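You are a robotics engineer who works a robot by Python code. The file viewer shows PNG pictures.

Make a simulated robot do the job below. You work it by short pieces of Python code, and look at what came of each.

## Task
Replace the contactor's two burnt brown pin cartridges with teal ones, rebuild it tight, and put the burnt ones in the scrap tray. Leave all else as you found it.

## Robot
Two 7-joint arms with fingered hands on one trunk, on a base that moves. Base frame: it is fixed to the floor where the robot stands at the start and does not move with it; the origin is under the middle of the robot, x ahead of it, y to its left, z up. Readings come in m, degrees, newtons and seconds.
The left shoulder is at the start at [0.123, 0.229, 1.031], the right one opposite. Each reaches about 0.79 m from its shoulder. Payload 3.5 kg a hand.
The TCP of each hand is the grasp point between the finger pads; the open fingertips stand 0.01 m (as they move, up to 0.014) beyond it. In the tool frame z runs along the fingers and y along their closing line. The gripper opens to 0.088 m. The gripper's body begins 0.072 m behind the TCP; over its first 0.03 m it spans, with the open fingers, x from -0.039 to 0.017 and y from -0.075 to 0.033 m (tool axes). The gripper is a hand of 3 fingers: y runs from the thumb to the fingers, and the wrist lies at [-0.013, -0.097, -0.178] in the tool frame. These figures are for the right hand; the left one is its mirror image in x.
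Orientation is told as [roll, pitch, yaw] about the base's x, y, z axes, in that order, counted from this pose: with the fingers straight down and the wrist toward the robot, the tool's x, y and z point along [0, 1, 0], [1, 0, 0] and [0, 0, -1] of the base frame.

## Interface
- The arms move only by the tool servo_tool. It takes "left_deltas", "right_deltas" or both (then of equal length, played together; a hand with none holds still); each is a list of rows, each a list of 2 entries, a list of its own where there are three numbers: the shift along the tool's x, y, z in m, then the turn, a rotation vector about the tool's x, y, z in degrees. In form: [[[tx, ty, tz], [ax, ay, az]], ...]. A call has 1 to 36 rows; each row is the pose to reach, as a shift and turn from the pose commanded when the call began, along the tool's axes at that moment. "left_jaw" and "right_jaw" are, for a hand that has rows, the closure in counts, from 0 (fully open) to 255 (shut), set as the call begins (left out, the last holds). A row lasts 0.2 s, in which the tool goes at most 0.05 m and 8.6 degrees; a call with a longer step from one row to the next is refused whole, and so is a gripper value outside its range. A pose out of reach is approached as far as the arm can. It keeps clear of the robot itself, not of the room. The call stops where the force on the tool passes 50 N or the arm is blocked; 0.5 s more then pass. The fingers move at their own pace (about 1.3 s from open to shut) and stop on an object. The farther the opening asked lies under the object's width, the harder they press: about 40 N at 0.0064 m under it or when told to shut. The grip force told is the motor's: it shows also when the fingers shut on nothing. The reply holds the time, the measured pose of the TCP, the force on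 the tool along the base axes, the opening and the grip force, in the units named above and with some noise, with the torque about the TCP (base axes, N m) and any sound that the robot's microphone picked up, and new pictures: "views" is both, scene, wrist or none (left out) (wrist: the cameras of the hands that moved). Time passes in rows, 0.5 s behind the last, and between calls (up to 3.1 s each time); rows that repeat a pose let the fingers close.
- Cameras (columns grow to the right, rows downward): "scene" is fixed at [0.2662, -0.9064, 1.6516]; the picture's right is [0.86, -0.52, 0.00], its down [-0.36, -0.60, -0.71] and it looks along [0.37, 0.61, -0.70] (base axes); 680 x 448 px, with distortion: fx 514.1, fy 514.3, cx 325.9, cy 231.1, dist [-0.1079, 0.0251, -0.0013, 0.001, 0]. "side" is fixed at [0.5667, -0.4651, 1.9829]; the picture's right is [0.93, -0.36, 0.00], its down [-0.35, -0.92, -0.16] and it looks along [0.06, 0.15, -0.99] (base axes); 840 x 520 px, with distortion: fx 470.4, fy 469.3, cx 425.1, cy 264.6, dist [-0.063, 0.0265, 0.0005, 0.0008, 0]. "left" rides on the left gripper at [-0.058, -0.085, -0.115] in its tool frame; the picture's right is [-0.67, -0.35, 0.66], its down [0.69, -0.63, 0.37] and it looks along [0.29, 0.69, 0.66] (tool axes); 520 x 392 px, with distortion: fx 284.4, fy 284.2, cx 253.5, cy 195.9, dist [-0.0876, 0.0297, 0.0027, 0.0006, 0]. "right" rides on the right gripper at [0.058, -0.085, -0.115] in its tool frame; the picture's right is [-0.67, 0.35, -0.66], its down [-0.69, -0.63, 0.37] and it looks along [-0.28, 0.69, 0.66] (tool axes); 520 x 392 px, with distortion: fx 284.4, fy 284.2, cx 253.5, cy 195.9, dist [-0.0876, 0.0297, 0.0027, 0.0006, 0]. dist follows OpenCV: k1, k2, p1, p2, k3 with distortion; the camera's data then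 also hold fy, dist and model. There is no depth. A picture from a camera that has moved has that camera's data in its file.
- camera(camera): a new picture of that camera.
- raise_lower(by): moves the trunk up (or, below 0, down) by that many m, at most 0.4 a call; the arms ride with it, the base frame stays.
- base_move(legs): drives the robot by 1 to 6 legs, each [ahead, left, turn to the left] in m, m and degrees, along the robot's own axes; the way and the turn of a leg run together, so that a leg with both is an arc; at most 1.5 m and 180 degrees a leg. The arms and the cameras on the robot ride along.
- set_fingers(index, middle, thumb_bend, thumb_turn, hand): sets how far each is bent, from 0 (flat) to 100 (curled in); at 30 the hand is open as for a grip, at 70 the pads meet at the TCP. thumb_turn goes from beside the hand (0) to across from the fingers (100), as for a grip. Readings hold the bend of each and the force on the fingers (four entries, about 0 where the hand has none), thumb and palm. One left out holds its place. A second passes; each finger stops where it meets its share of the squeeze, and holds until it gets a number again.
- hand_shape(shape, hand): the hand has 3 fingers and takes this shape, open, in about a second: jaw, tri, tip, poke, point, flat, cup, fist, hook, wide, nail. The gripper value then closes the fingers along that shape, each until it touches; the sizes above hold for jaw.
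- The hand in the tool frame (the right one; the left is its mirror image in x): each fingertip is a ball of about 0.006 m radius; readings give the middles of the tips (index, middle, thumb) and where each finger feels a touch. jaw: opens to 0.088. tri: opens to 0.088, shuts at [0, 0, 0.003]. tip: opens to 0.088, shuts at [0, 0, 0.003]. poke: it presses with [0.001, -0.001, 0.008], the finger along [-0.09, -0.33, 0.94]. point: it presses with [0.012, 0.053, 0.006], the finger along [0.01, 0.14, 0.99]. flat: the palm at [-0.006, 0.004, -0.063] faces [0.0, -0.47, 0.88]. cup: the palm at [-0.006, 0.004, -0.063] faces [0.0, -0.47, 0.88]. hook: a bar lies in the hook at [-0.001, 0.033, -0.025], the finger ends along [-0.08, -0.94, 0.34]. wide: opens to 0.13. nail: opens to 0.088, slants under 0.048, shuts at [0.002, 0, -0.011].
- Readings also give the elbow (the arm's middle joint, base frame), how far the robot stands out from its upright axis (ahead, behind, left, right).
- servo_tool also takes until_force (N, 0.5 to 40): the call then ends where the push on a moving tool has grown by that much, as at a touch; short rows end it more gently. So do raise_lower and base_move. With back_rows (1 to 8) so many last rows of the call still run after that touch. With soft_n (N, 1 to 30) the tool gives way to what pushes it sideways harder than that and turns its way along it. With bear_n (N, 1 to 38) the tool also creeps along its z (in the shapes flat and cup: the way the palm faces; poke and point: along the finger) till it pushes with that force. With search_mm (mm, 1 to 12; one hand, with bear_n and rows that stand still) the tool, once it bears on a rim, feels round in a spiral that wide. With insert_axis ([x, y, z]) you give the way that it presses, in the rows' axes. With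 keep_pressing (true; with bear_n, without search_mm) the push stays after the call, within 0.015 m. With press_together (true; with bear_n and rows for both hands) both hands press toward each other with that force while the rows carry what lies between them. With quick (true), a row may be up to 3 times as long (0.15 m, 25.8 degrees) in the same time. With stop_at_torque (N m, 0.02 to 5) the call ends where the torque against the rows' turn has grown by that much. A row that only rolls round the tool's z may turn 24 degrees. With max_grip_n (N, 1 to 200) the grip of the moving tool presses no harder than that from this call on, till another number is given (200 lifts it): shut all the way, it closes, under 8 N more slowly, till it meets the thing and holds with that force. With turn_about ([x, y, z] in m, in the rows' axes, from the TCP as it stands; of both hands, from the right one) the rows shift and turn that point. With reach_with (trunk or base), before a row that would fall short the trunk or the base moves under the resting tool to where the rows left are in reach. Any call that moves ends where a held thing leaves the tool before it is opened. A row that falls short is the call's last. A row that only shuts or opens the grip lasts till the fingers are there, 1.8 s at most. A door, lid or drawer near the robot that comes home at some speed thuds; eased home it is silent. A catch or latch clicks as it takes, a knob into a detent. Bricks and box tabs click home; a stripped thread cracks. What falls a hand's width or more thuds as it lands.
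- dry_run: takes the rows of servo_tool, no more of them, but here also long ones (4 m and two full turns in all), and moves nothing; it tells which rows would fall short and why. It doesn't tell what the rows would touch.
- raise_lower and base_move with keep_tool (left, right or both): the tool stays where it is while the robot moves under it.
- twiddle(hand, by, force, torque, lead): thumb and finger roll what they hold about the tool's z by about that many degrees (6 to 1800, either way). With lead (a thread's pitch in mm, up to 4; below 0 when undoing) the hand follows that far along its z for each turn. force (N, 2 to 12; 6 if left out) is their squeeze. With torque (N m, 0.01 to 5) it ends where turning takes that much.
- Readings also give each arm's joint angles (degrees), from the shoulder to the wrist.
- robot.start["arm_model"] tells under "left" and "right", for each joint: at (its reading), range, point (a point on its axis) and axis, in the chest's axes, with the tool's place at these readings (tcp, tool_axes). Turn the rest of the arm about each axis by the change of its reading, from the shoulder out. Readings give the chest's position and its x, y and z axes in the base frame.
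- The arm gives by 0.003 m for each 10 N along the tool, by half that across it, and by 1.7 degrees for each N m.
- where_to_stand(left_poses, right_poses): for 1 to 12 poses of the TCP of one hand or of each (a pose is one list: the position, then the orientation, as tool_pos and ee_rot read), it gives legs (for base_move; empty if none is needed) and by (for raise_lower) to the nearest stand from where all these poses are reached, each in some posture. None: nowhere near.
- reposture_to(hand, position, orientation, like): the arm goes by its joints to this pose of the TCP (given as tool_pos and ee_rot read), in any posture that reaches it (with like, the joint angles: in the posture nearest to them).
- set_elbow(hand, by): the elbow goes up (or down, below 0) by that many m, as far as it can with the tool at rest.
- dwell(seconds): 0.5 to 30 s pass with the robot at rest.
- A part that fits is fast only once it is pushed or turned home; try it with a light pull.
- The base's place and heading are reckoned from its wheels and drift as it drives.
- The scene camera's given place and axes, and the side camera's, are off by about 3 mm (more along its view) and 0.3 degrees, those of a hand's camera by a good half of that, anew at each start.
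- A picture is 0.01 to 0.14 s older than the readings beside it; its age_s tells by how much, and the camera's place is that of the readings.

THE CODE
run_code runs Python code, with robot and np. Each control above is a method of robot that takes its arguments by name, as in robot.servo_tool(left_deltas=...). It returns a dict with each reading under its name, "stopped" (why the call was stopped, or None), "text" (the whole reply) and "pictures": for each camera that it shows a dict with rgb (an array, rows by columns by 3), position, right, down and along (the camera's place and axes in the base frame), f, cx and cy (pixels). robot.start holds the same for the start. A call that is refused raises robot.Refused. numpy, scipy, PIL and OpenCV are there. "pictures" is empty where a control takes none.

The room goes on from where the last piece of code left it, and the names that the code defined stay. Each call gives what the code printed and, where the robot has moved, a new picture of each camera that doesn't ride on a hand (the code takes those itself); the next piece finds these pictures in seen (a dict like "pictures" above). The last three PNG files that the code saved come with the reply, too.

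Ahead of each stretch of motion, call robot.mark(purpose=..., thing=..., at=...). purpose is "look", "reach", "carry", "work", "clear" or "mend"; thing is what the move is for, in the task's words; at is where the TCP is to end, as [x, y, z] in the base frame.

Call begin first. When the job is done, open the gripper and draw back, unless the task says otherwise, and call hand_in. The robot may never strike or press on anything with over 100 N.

Request:
begin()

```text
The code runs in /workdir/runs/start0.
t: 0.0
left_tool_pos: [0.4647, -0.0541, 1.2141]
left_ee_rot: [0.1, 0.1, 0.1]
left_ft_force: [0.5, 0.0, 0.8]
left_wrist_torque: [0.0, 0.03, -0.01]
left_gripper_width: 0.0877
left_grip_force: 0.1
left_shape: jaw
left_bend: [30.0, 30.0, 30.0, 97.0]
left_finger forces: [0.0, 0.1, 0.0, 0.0, 0.0, 0.1]
left_fingertips: [[-0.0048, 0.0491, 0.0017], [0.009, 0.0503, 0.0031], [0.0001, -0.0497, 0.0012]]
left_joint angles: [163.4, 36.5, -83.7, 70.9, 148.4, -121.4, 111.3]
left_elbow: [0.2947, 0.217, 1.2783]
right_tool_pos: [0.327, -0.4549, 1.0034]
right_ee_rot: [0.0, 0.1, 0.0]
right_ft_force: [-1.3, 0.5, 0.7]
right_wrist_torque: [0.0, -0.02, 0.01]
right_gripper_width: 0.0873
right_grip_force: 0.1
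right_shape: jaw
right_bend: [30.0, 30.0, 30.0, 97.0]
right_finger forces: [0.0, 0.0, 0.1, 0.0, 0.1, 0.1]
right_fingertips: [[0.0055, 0.0491, 0.0016], [-0.009, 0.0501, 0.0026], [-0.0005, -0.05, 0.0009]]
right_joint angles: [-57.0, 72.2, 104.9, 126.6, 135.3, -92.6, 42.5]
right_elbow: [-0.0265, -0.5105, 1.0587]
trunk travel left (down, up): [-0.1, 0.355]
robot x, y, heading: [0.003, 0.0004, 0.1]
stands out: [0.529, 0.241, 0.29, 0.581]
chest position: [0.0714, -0.0021, 1.0095]
chest axes: [[0.9453, 0.0006, -0.3263], [0.0, 1.0, 0.0018], [0.3263, -0.0017, 0.9453]]
at 0 s; pictures: scene, side
```

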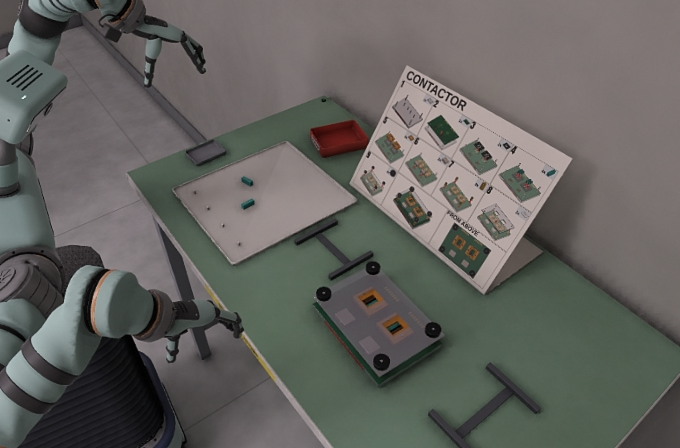

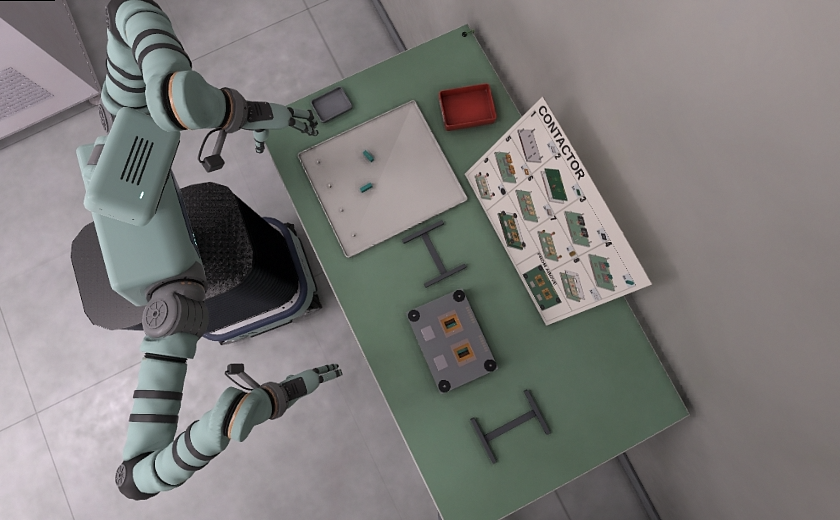

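```python
import numpy as np, cv2
from PIL import Image
print(robot.start.keys())
P=robot.start['pictures']
for k,v in P.items():
    print(k,{a:(b if a!='rgb' else b.shape) for a,b in v.items()})
def crop(p,box,s,name):
    im=Image.fromarray(p['rgb'] if isinstance(p,dict) else p).crop(box)
    im=im.resize((im.width*s,im.height*s),Image.BICUBIC); im.save(name)
crop(P['scene'],(340,55,590,305),5,'a.png')
crop(P['scene'],(290,240,460,400),7,'b.png')
crop(P['side'],(450,85,670,335),5,'c.png')
print(robot.start['arm_model'])
```

```text
dict_keys(['stopped', 'text', 't', 'left_tool_pos', 'left_ee_rot', 'left_ft_force', 'left_wrist_torque', 'left_gripper_width', 'left_grip_force', 'left_shape', 'left_bend', 'left_finger forces', 'left_fingertips', 'left_joint angles', 'left_elbow', 'right_tool_pos', 'right_ee_rot', 'right_ft_force', 'right_wrist_torque', 'right_gripper_width', 'right_grip_force', 'right_shape', 'right_bend', 'right_finger forces', 'right_fingertips', 'right_joint angles', 'right_elbow', 'trunk travel left (down, up)', 'robot x, y, heading', 'stands out', 'chest position', 'chest axes', 'pictures', 'arm_model'])
scene {'position': array([ 0.2662, -0.9064,  1.6516]), 'right': array([ 0.856, -0.517,  0.   ]), 'down': array([-0.3635, -0.6018, -0.7112]), 'along': array([ 0.3677,  0.6088, -0.703 ]), 'f': 514.1, 'cx': 325.9, 'cy': 231.1, 'fy': 514.3, 'dist': array([-0.1079,  0.0251, -0.0013,  0.001 ,  0.    ]), 'model': 'radial', 'age_s': 0.043, 'rgb': (448, 680, 3)}
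right {'position': array([ 0.2409, -0.3973,  1.1187]), 'right': array([ 0.3499, -0.6701,  0.6546]), 'down': array([-0.6291, -0.6859, -0.3658]), 'along': array([ 0.6941, -0.2838, -0.6615]), 'f': 284.4, 'cx': 253.5, 'cy': 195.9, 'fy': 284.2, 'dist': array([-0.0876,  0.0297,  0.0027,  0.0006,  0.    ]), 'model': 'radial', 'age_s': 0.019, 'rgb': (392, 520, 3)}
left {'position': array([ 0.3792, -0.1119,  1.3283]), 'right': array([-0.3492, -0.6707, -0.6544]), 'down': array([-0.6313,  0.6844, -0.3646]), 'along': array([ 0.6924,  0.2859, -0.6624]), 'f': 284.4, 'cx': 253.5, 'cy': 195.9, 'fy': 284.2, 'dist': array([-0.0876,  0.0297,  0.0027,  0.0006,  0.    ]), 'model': 'radial', 'age_s': 0.036, 'rgb': (392, 520, 3)}
side {'position': array([ 0.5667, -0.4651,  1.9829]), 'right': array([ 0.9347, -0.3555,  0.    ]), 'down': array([-0.3511, -0.9229, -0.158 ]), 'along': array([ 0.0562,  0.1477, -0.9874]), 'f': 470.4, 'cx': 425.1, 'cy': 264.6, 'fy': 469.3, 'dist': array([-0.063 ,  0.0265,  0.0005,  0.0008,  0.    ]), 'model': 'radial', 'age_s': 0.03, 'rgb': (520, 840, 3)}
{'left': {'at': [163.4, 36.49, -83.69, 70.86, 148.38, -121.36, 111.26], 'range': [[-66.0, 170.0], [-23.0, 147.0], [-147.0, 147.0], [2.0, 144.0], [-164.0, 164.0], [-164.0, 164.0], [-172.0, 172.0]], 'point': [[0.0369, 0.1748, 0.0002], [0.0425, 0.2307, 0.0374], [0.0666, 0.2352, 0.1243], [0.1225, 0.2169, 0.3288], [0.1368, 0.143, 0.3881], [0.1516, -0.0372, 0.4596], [0.1973, -0.0373, 0.429]], 'axis': [[0.0003, -0.9558, -0.2939], [-0.9592, -0.0834, 0.2702], [-0.2668, -0.05, -0.9625], [0.9637, -0.0264, -0.2658], [-0.076, 0.9268, -0.3678], [-0.8648, 0.313, -0.3925], [-0.8305, 0.0018, 0.557]], 'slides': [False, False, False, False, False, False, False], 'tcp': [0.3014, -0.0503, 0.3235], 'tool_axes': [[0.0002, 1.0, -0.003], [0.9447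, 0.0008, 0.328], [0.328, -0.0029, -0.9447]]}, 'right': {'at': [-57.02, 72.24, 104.94, 126.65, 135.26, -92.6, 42.52], 'range': [[-66.0, 170.0], [-23.0, 147.0], [-147.0, 147.0], [2.0, 144.0], [-164.0, 164.0], [-164.0, 164.0], [-172.0, 172.0]], 'point': [[0.0367, -0.1712, 0.0008], [0.0199, -0.2359, 0.0095], [-0.0235, -0.3149, 0.0045], [-0.1098, -0.5091, 0.0154], [-0.0475, -0.5121, 0.0882], [0.0897, -0.463, 0.217], [0.1354, -0.4632, 0.1863]], 'axis': [[-0.0014, -0.9548, 0.2971], [-0.5465, 0.2496, 0.7994], [-0.4809, -0.875, -0.0556], [-0.7048, 0.3481, 0.6181], [0.7055, 0.2524, 0.6623], [0.7409, -0.6382, 0.2092], [0.8303, -0.0024, -0.5573]], 'slides': [False, False, False, False, False, False, False], 'tcp': [0.2395, -0.4509, 0.0807], 'tool_axes': [[0.0008, 1.0, -0.0031], [0.9448, 0.0002, 0.3278], [0.3278, -0.0032, -0.9448]]}}
at 0 s; pictures: a.png, b.png, c.png
```

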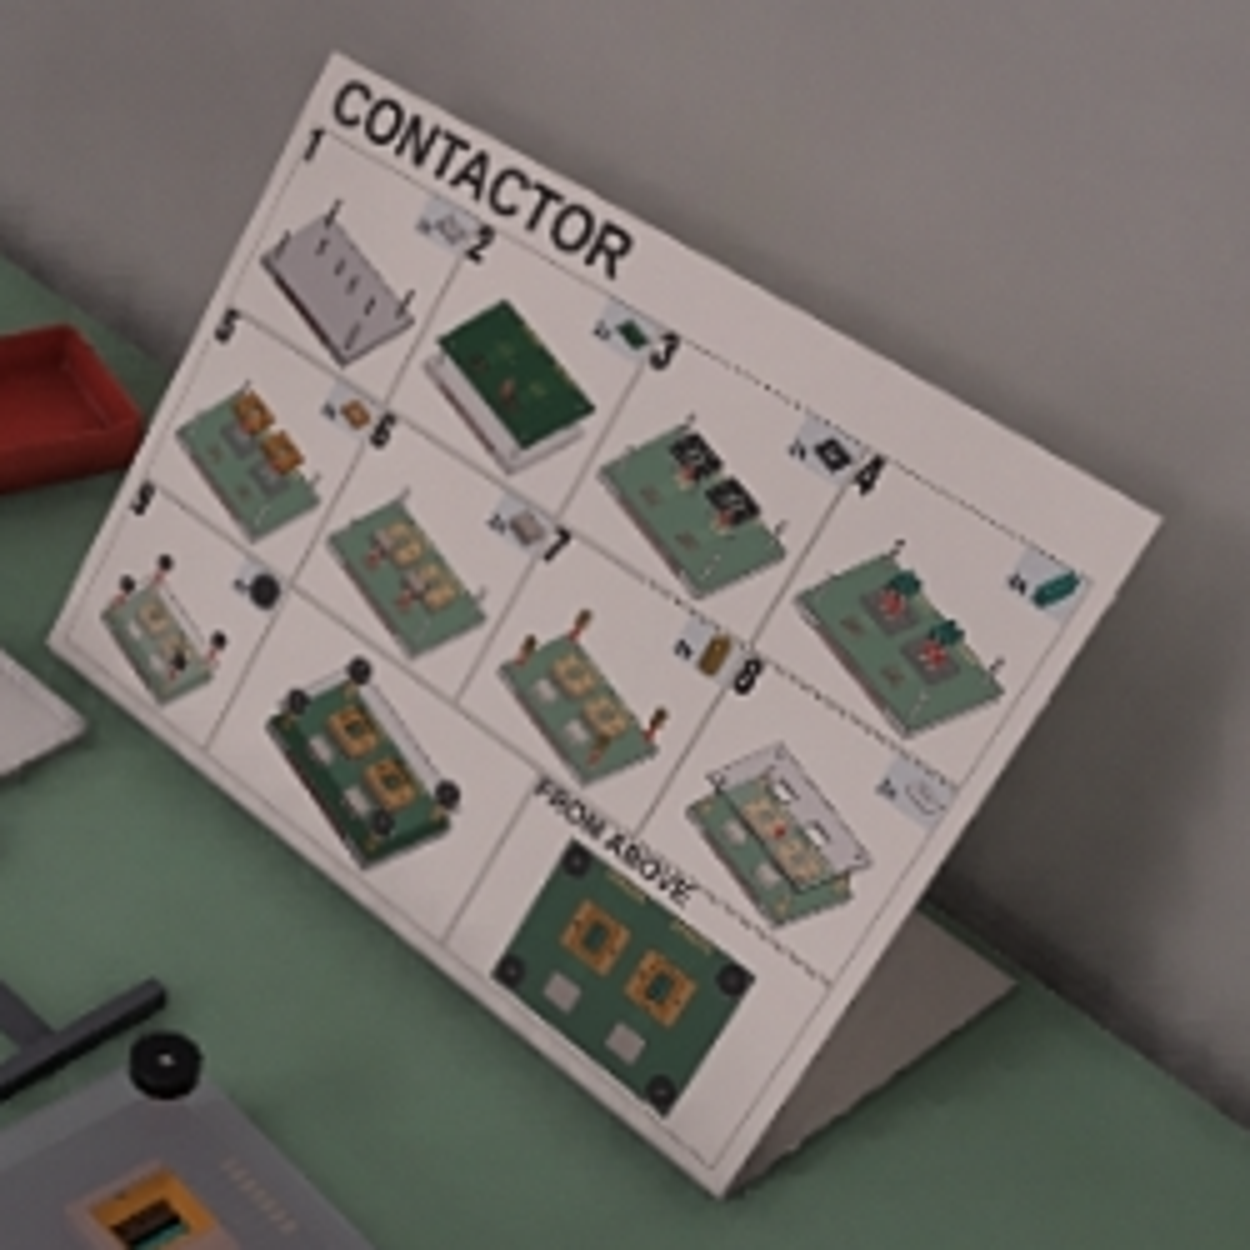

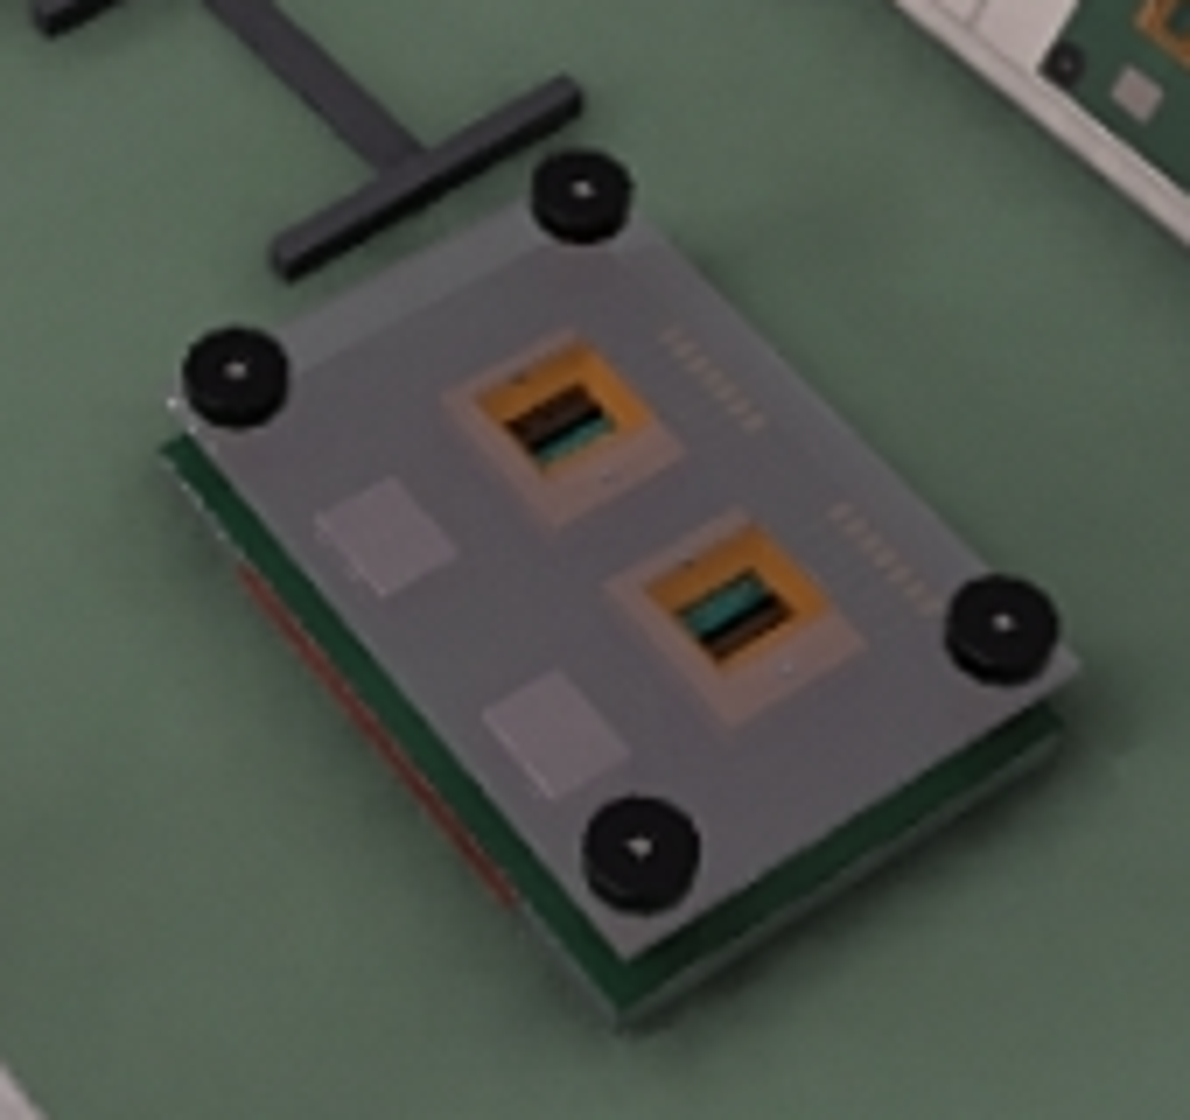

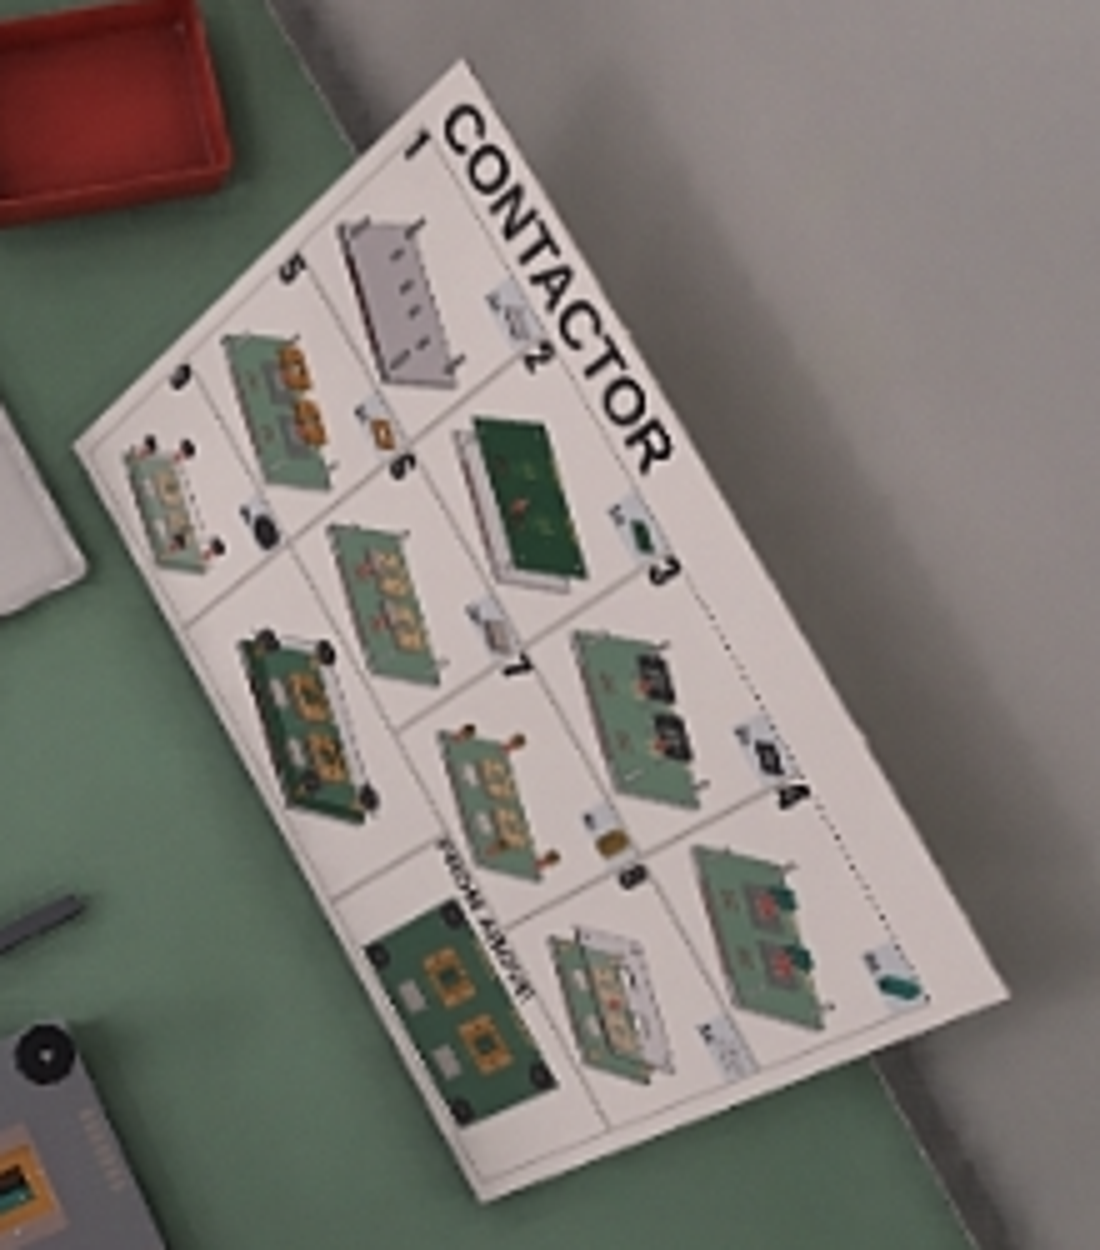

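```python
crop(P['left'],(0,0,520,392),2,'a.png')
crop(P['right'],(0,0,520,392),2,'b.png')
crop(P['side'],(280,70,510,300),5,'c.png')
```

```text
at 0 s; pictures: a.png, b.png, c.png
```

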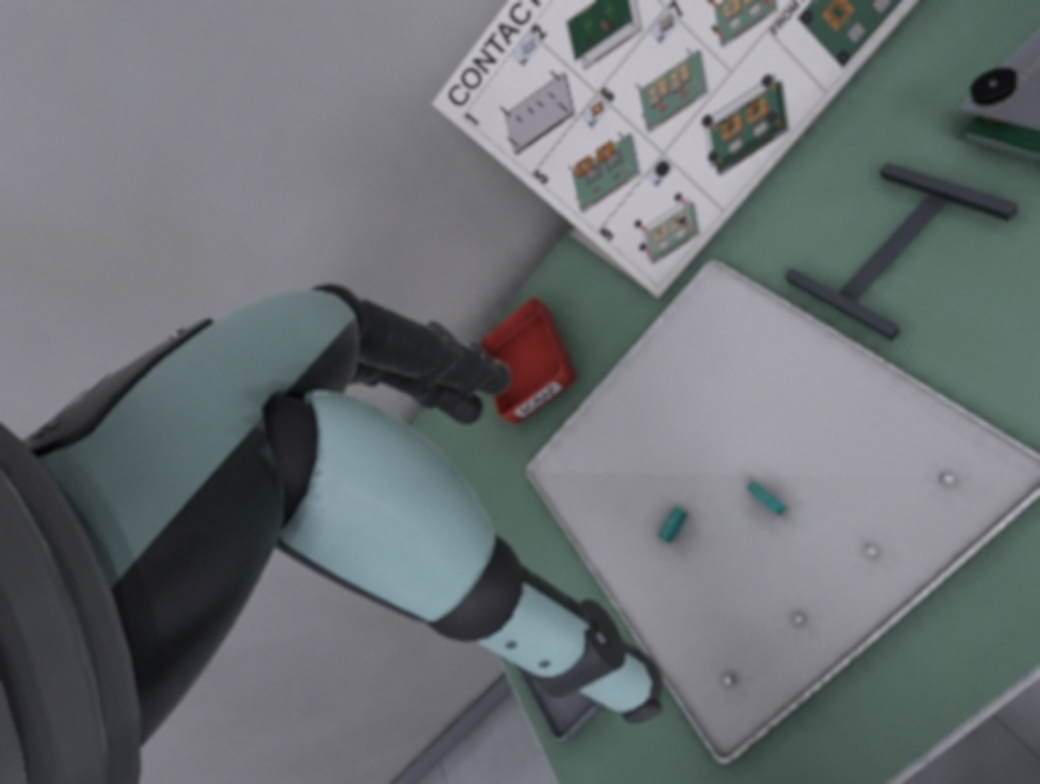

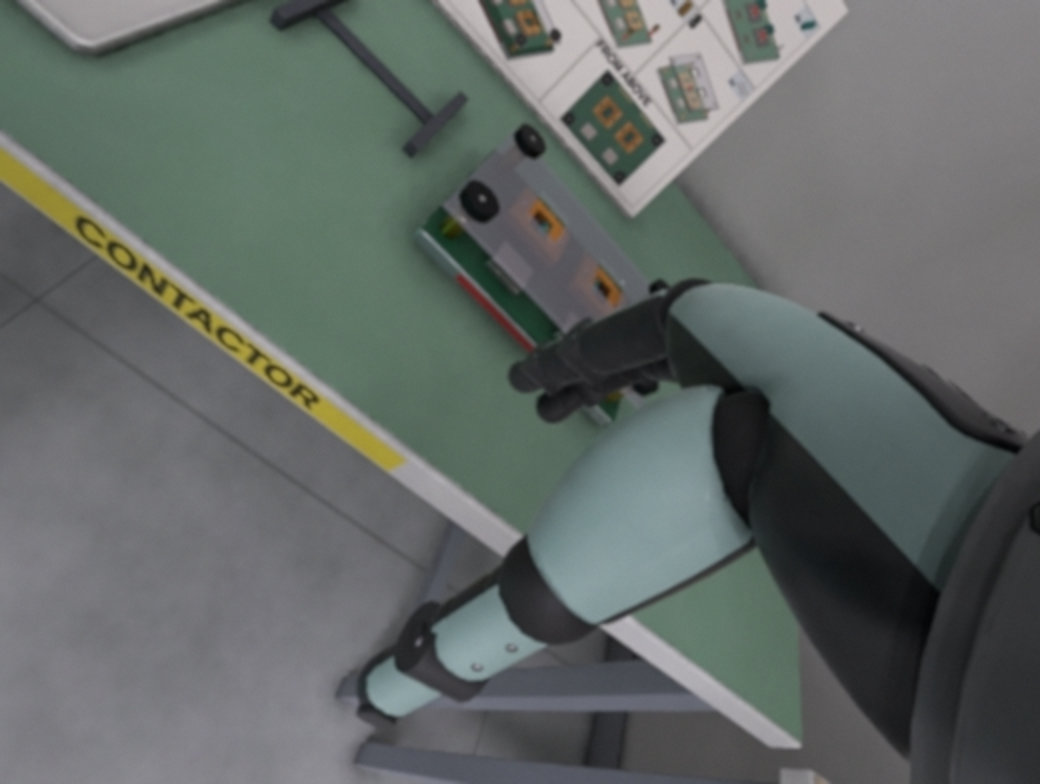

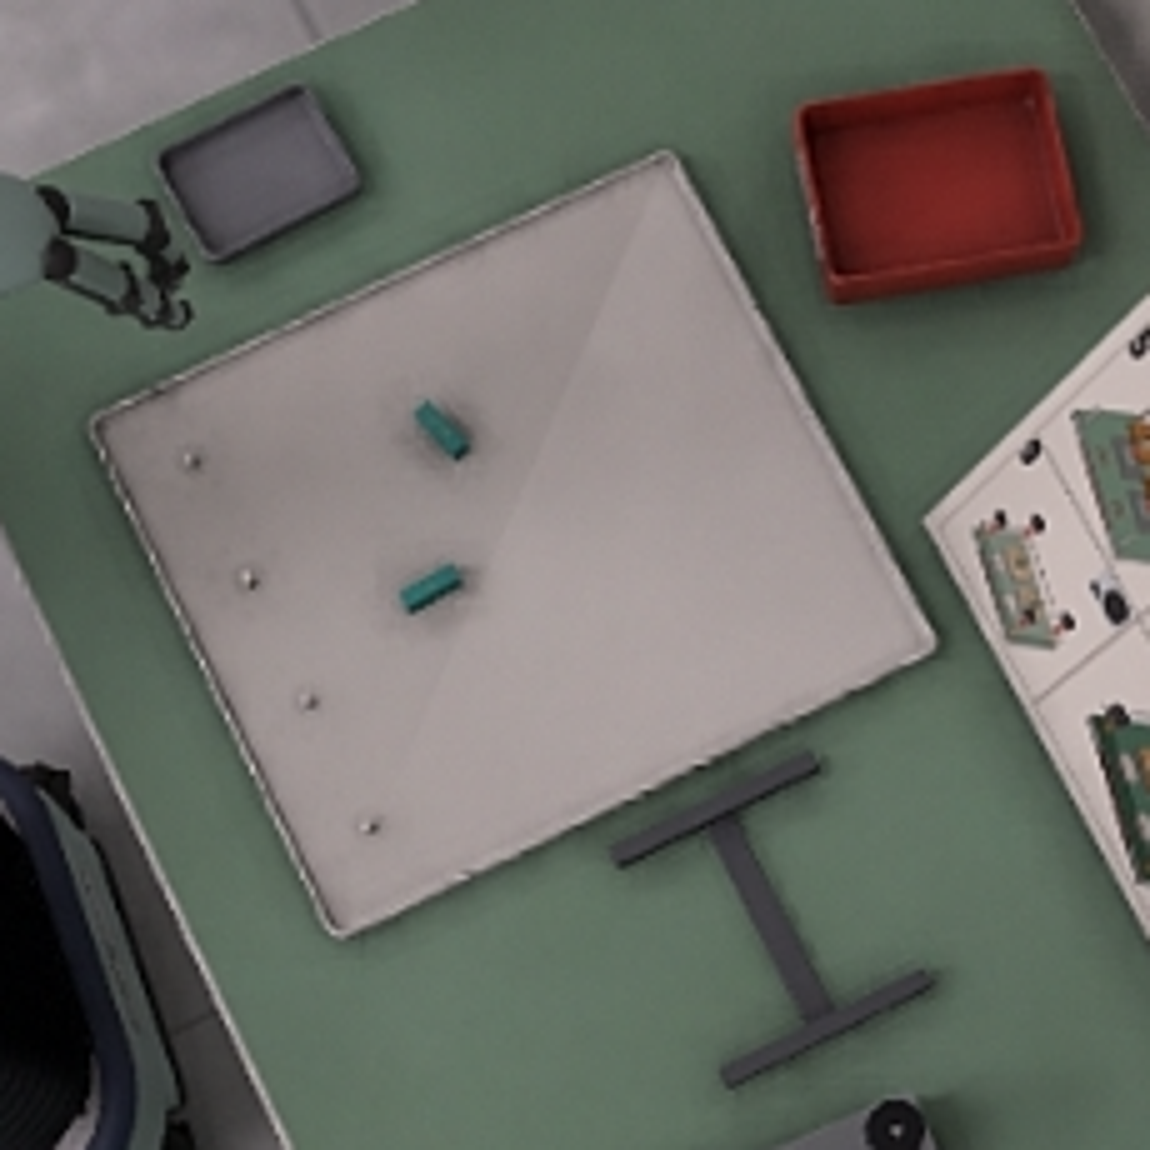

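```python
from scipy.spatial.transform import Rotation as Rot
from scipy.optimize import least_squares
def snap(cam,n=8):
    ps=[robot.camera(camera=cam)['pictures'][cam] for i in range(n)]
    p=dict(ps[-1]); p['rgb']=np.mean([q['rgb'].astype(float) for q in ps],0).round().astype(np.uint8)
    for k in ('position','right','down','along'):
        p[k]=np.mean([q[k] for q in ps],0)
    return p
def camR(p):
    R=np.array([p['right'],p['down'],p['along']],float)
    u,s,vt=np.linalg.svd(R); return u@vt
def K(p): return np.array([[p['f'],0,p['cx']],[0,p['fy'],p['cy']],[0,0,1.]])
def proj(p,X):
    X=np.atleast_2d(np.array(X,float)); c=(X-p['position'])@camR(p).T
    uv,_=cv2.projectPoints(c.reshape(-1,1,3),np.zeros(3),np.zeros(3),K(p),np.array(p['dist'],float))
    return uv.reshape(-1,2)
def ray(p,uv):
    x=cv2.undistortPointsIter(np.array(uv,float).reshape(1,1,2),K(p),np.array(p['dist'],float),None,None,(3,50,1e-9)).ravel()
    d=camR(p).T@np.array([x[0],x[1],1]); return d/np.linalg.norm(d)
def onz(p,uv,z):
    d=ray(p,uv); return p['position']+d*(z-p['position'][2])/d[2]
def tri(obs):
    A=np.zeros((3,3));b=np.zeros(3)
    for p,uv in obs:
        d=ray(p,uv);M=np.eye(3)-np.outer(d,d);A+=M;b+=M@p['position']
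    X=np.linalg.solve(A,b)
    return X,[np.round(proj(p,X)[0]-uv,1) for p,uv in obs]
def zoom(p,box,s,name,gamma=1.0,step=10,pts=None):
    rgb=p['rgb'] if isinstance(p,dict) else p
    x0,y0,x1,y1=box
    M=np.array([[s,0,-x0*s],[0,s,-y0*s]],float)  # pixel centre x0 -> 0
    im=cv2.warpAffine(rgb,M,((x1-x0)*s,(y1-y0)*s),flags=cv2.INTER_CUBIC)
    im=(255*(im/255.)**gamma).astype(np.uint8).copy()
    for x in range((x0//step+1)*step,x1,step):
        cv2.line(im,((x-x0)*s,0),((x-x0)*s,8),(255,255,0),1); cv2.putText(im,str(x),((x-x0)*s-12,20),0,0.4,(255,255,0),1)
    for y in range((y0//step+1)*step,y1,step):
        cv2.line(im,(0,(y-y0)*s),(8,(y-y0)*s),(255,255,0),1); cv2.putText(im,str(y),(10,(y-y0)*s+4),0,0.4,(255,255,0),1)
    if pts is not None:
        for u,v in pts: cv2.drawMarker(im,(int(round((u-x0)*s)),int(round((v-y0)*s))),(255,0,255),cv2.MARKER_CROSS,9,1)
    Image.fromarray(im).save(name)
S0=snap('scene',12);D0=snap('side',12);L0=snap('left',12);R0=snap('right',12)
zoom(S0,(300,250,460,400),7,'a.png',0.7)
zoom(D0,(395,280,515,400),9,'b.png',0.7)
zoom(R0,(190,50,350,220),6,'c.png',0.7)
print(robot.camera(camera='side')['t'])
```

```text
Traceback (most recent call last):
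  File "code3", line 46, in <module>
    print(robot.camera(camera='side')['t'])
          ~~~~~~~~~~~~~~~~~~~~~~~~~~~^^^^^
KeyError: 't'
at 0 s; pictures: a.png, b.png, c.png
```

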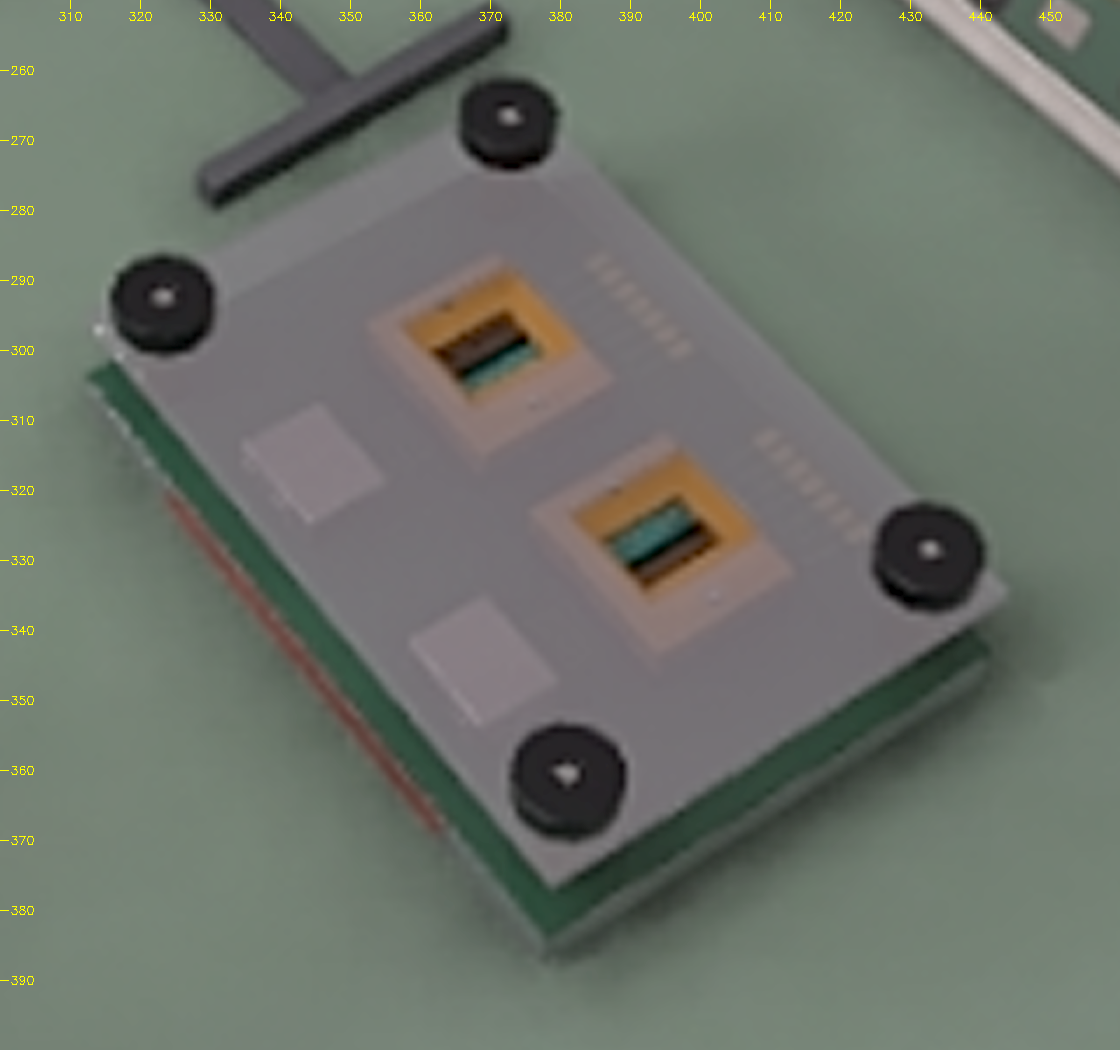

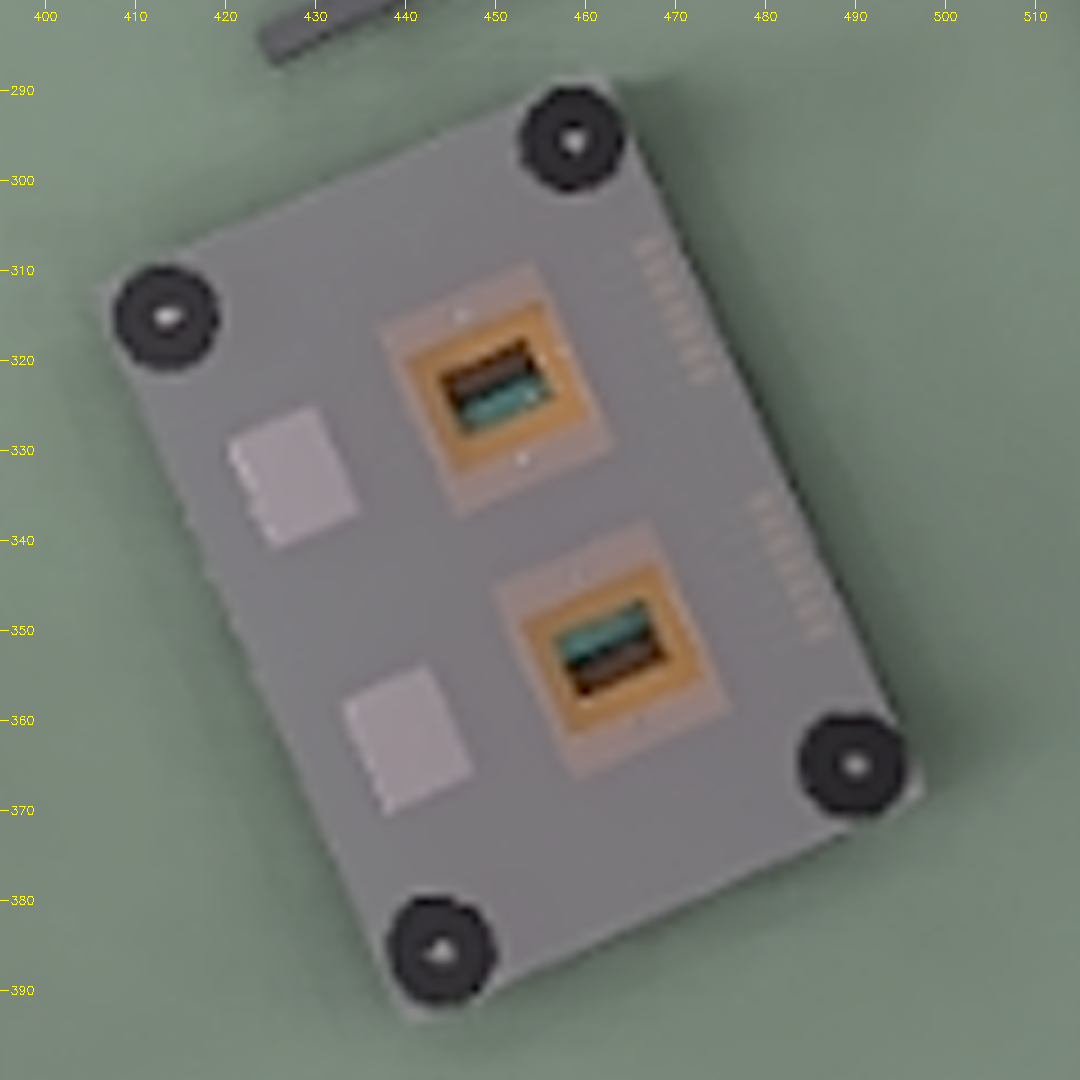

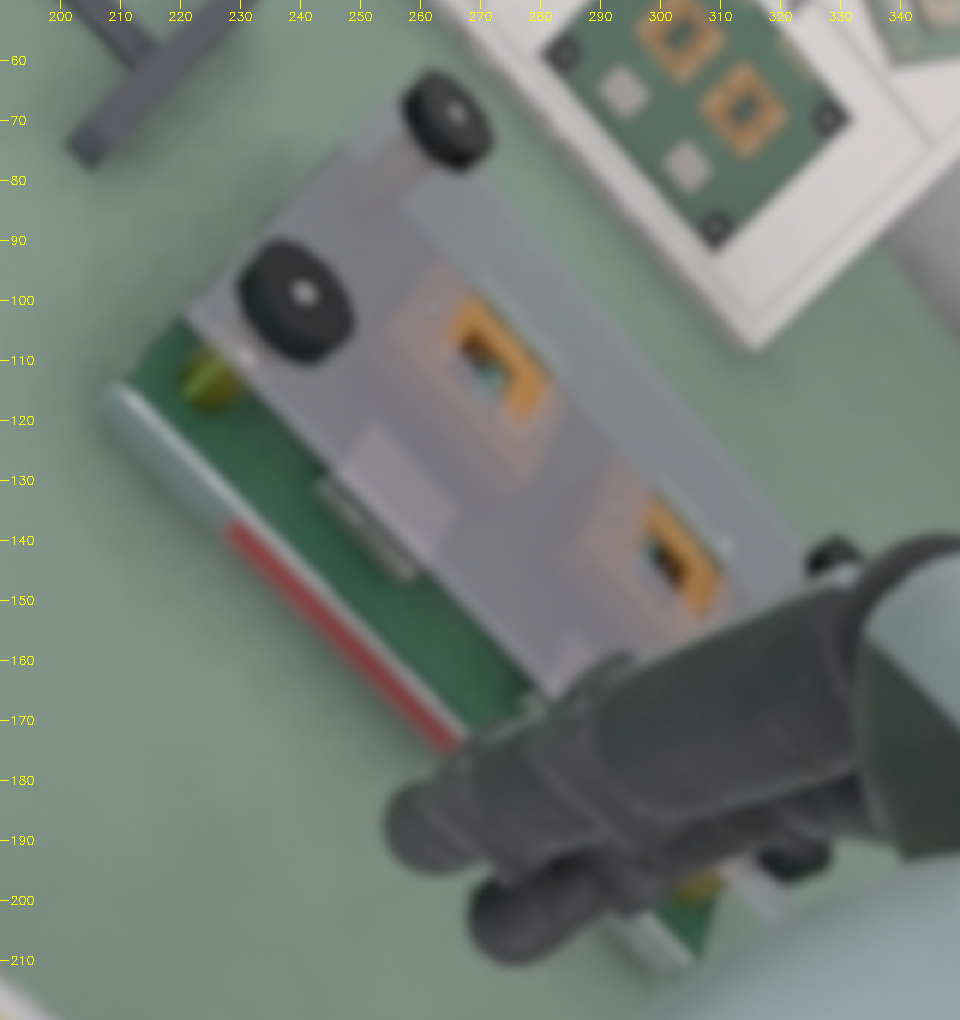

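```python
np.set_printoptions(precision=4,suppress=True)
obs={'A':[(S0,(323.4,292.3)),(D0,(413.6,315.0)),(R0,(240.6,98.8))],
'B':[(S0,(372.7,266.6)),(D0,(458.8,295.5)),(R0,(266,68.7))],
'C':[(S0,(432.8,328.4)),(D0,(490.0,365.0))],
'D':[(S0,(381,360.4)),(D0,(444.1,385.5))],
'covD':[(S0,(379.3,376.8)),(D0,(440.5,394))],
'covC':[(S0,(444,334.8)),(D0,(498,368))],
'covA':[(S0,(312.5,296)),(D0,(405,311.5)),(R0,(220.7,102.5))],
}
for k,o in obs.items():
    print(k,tri(o), tri(o[:2])[0])
zoom(S0,(160,120,380,290),5,'a.png',0.8)
zoom(D0,(290,80,510,300),5,'b.png',0.8)
zoom(L0,(230,60,520,392),4,'c.png',0.8)
```

```text
A (array([ 0.5631, -0.4035,  0.9164]), [array([-0.7,  0.7]), array([ 0.3, -0.5]), array([ 0.8, -0. ])]) [ 0.5627 -0.405   0.9202]
B (array([ 0.675 , -0.3986,  0.9169]), [array([-0.8,  0.5]), array([ 0.4, -0.6]), array([0.8, 0.3])]) [ 0.6741 -0.4003  0.9205]
C (array([ 0.6822, -0.5695,  0.9197]), [array([-0.6, -0. ]), array([0.4, 0.2])]) [ 0.6822 -0.5695  0.9197]
D (array([ 0.5706, -0.5744,  0.9197]), [array([-0.4, -0. ]), array([0.3, 0.1])]) [ 0.5706 -0.5744  0.9197]
covD (array([ 0.5567, -0.5908,  0.9042]), [array([-0.6, -0. ]), array([0.4, 0.1])]) [ 0.5567 -0.5908  0.9042]
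covC (array([ 0.6982, -0.5836,  0.9056]), [array([-0.7, -0. ]), array([0.5, 0.2])]) [ 0.6982 -0.5836  0.9056]
covA (array([ 0.5477, -0.3892,  0.9004]), [array([-0.9,  0.5]), array([ 0.6, -0.1]), array([ 0.4, -0.4])]) [ 0.5476 -0.3899  0.9029]
at 0 s; pictures: a.png, b.png, c.png
```

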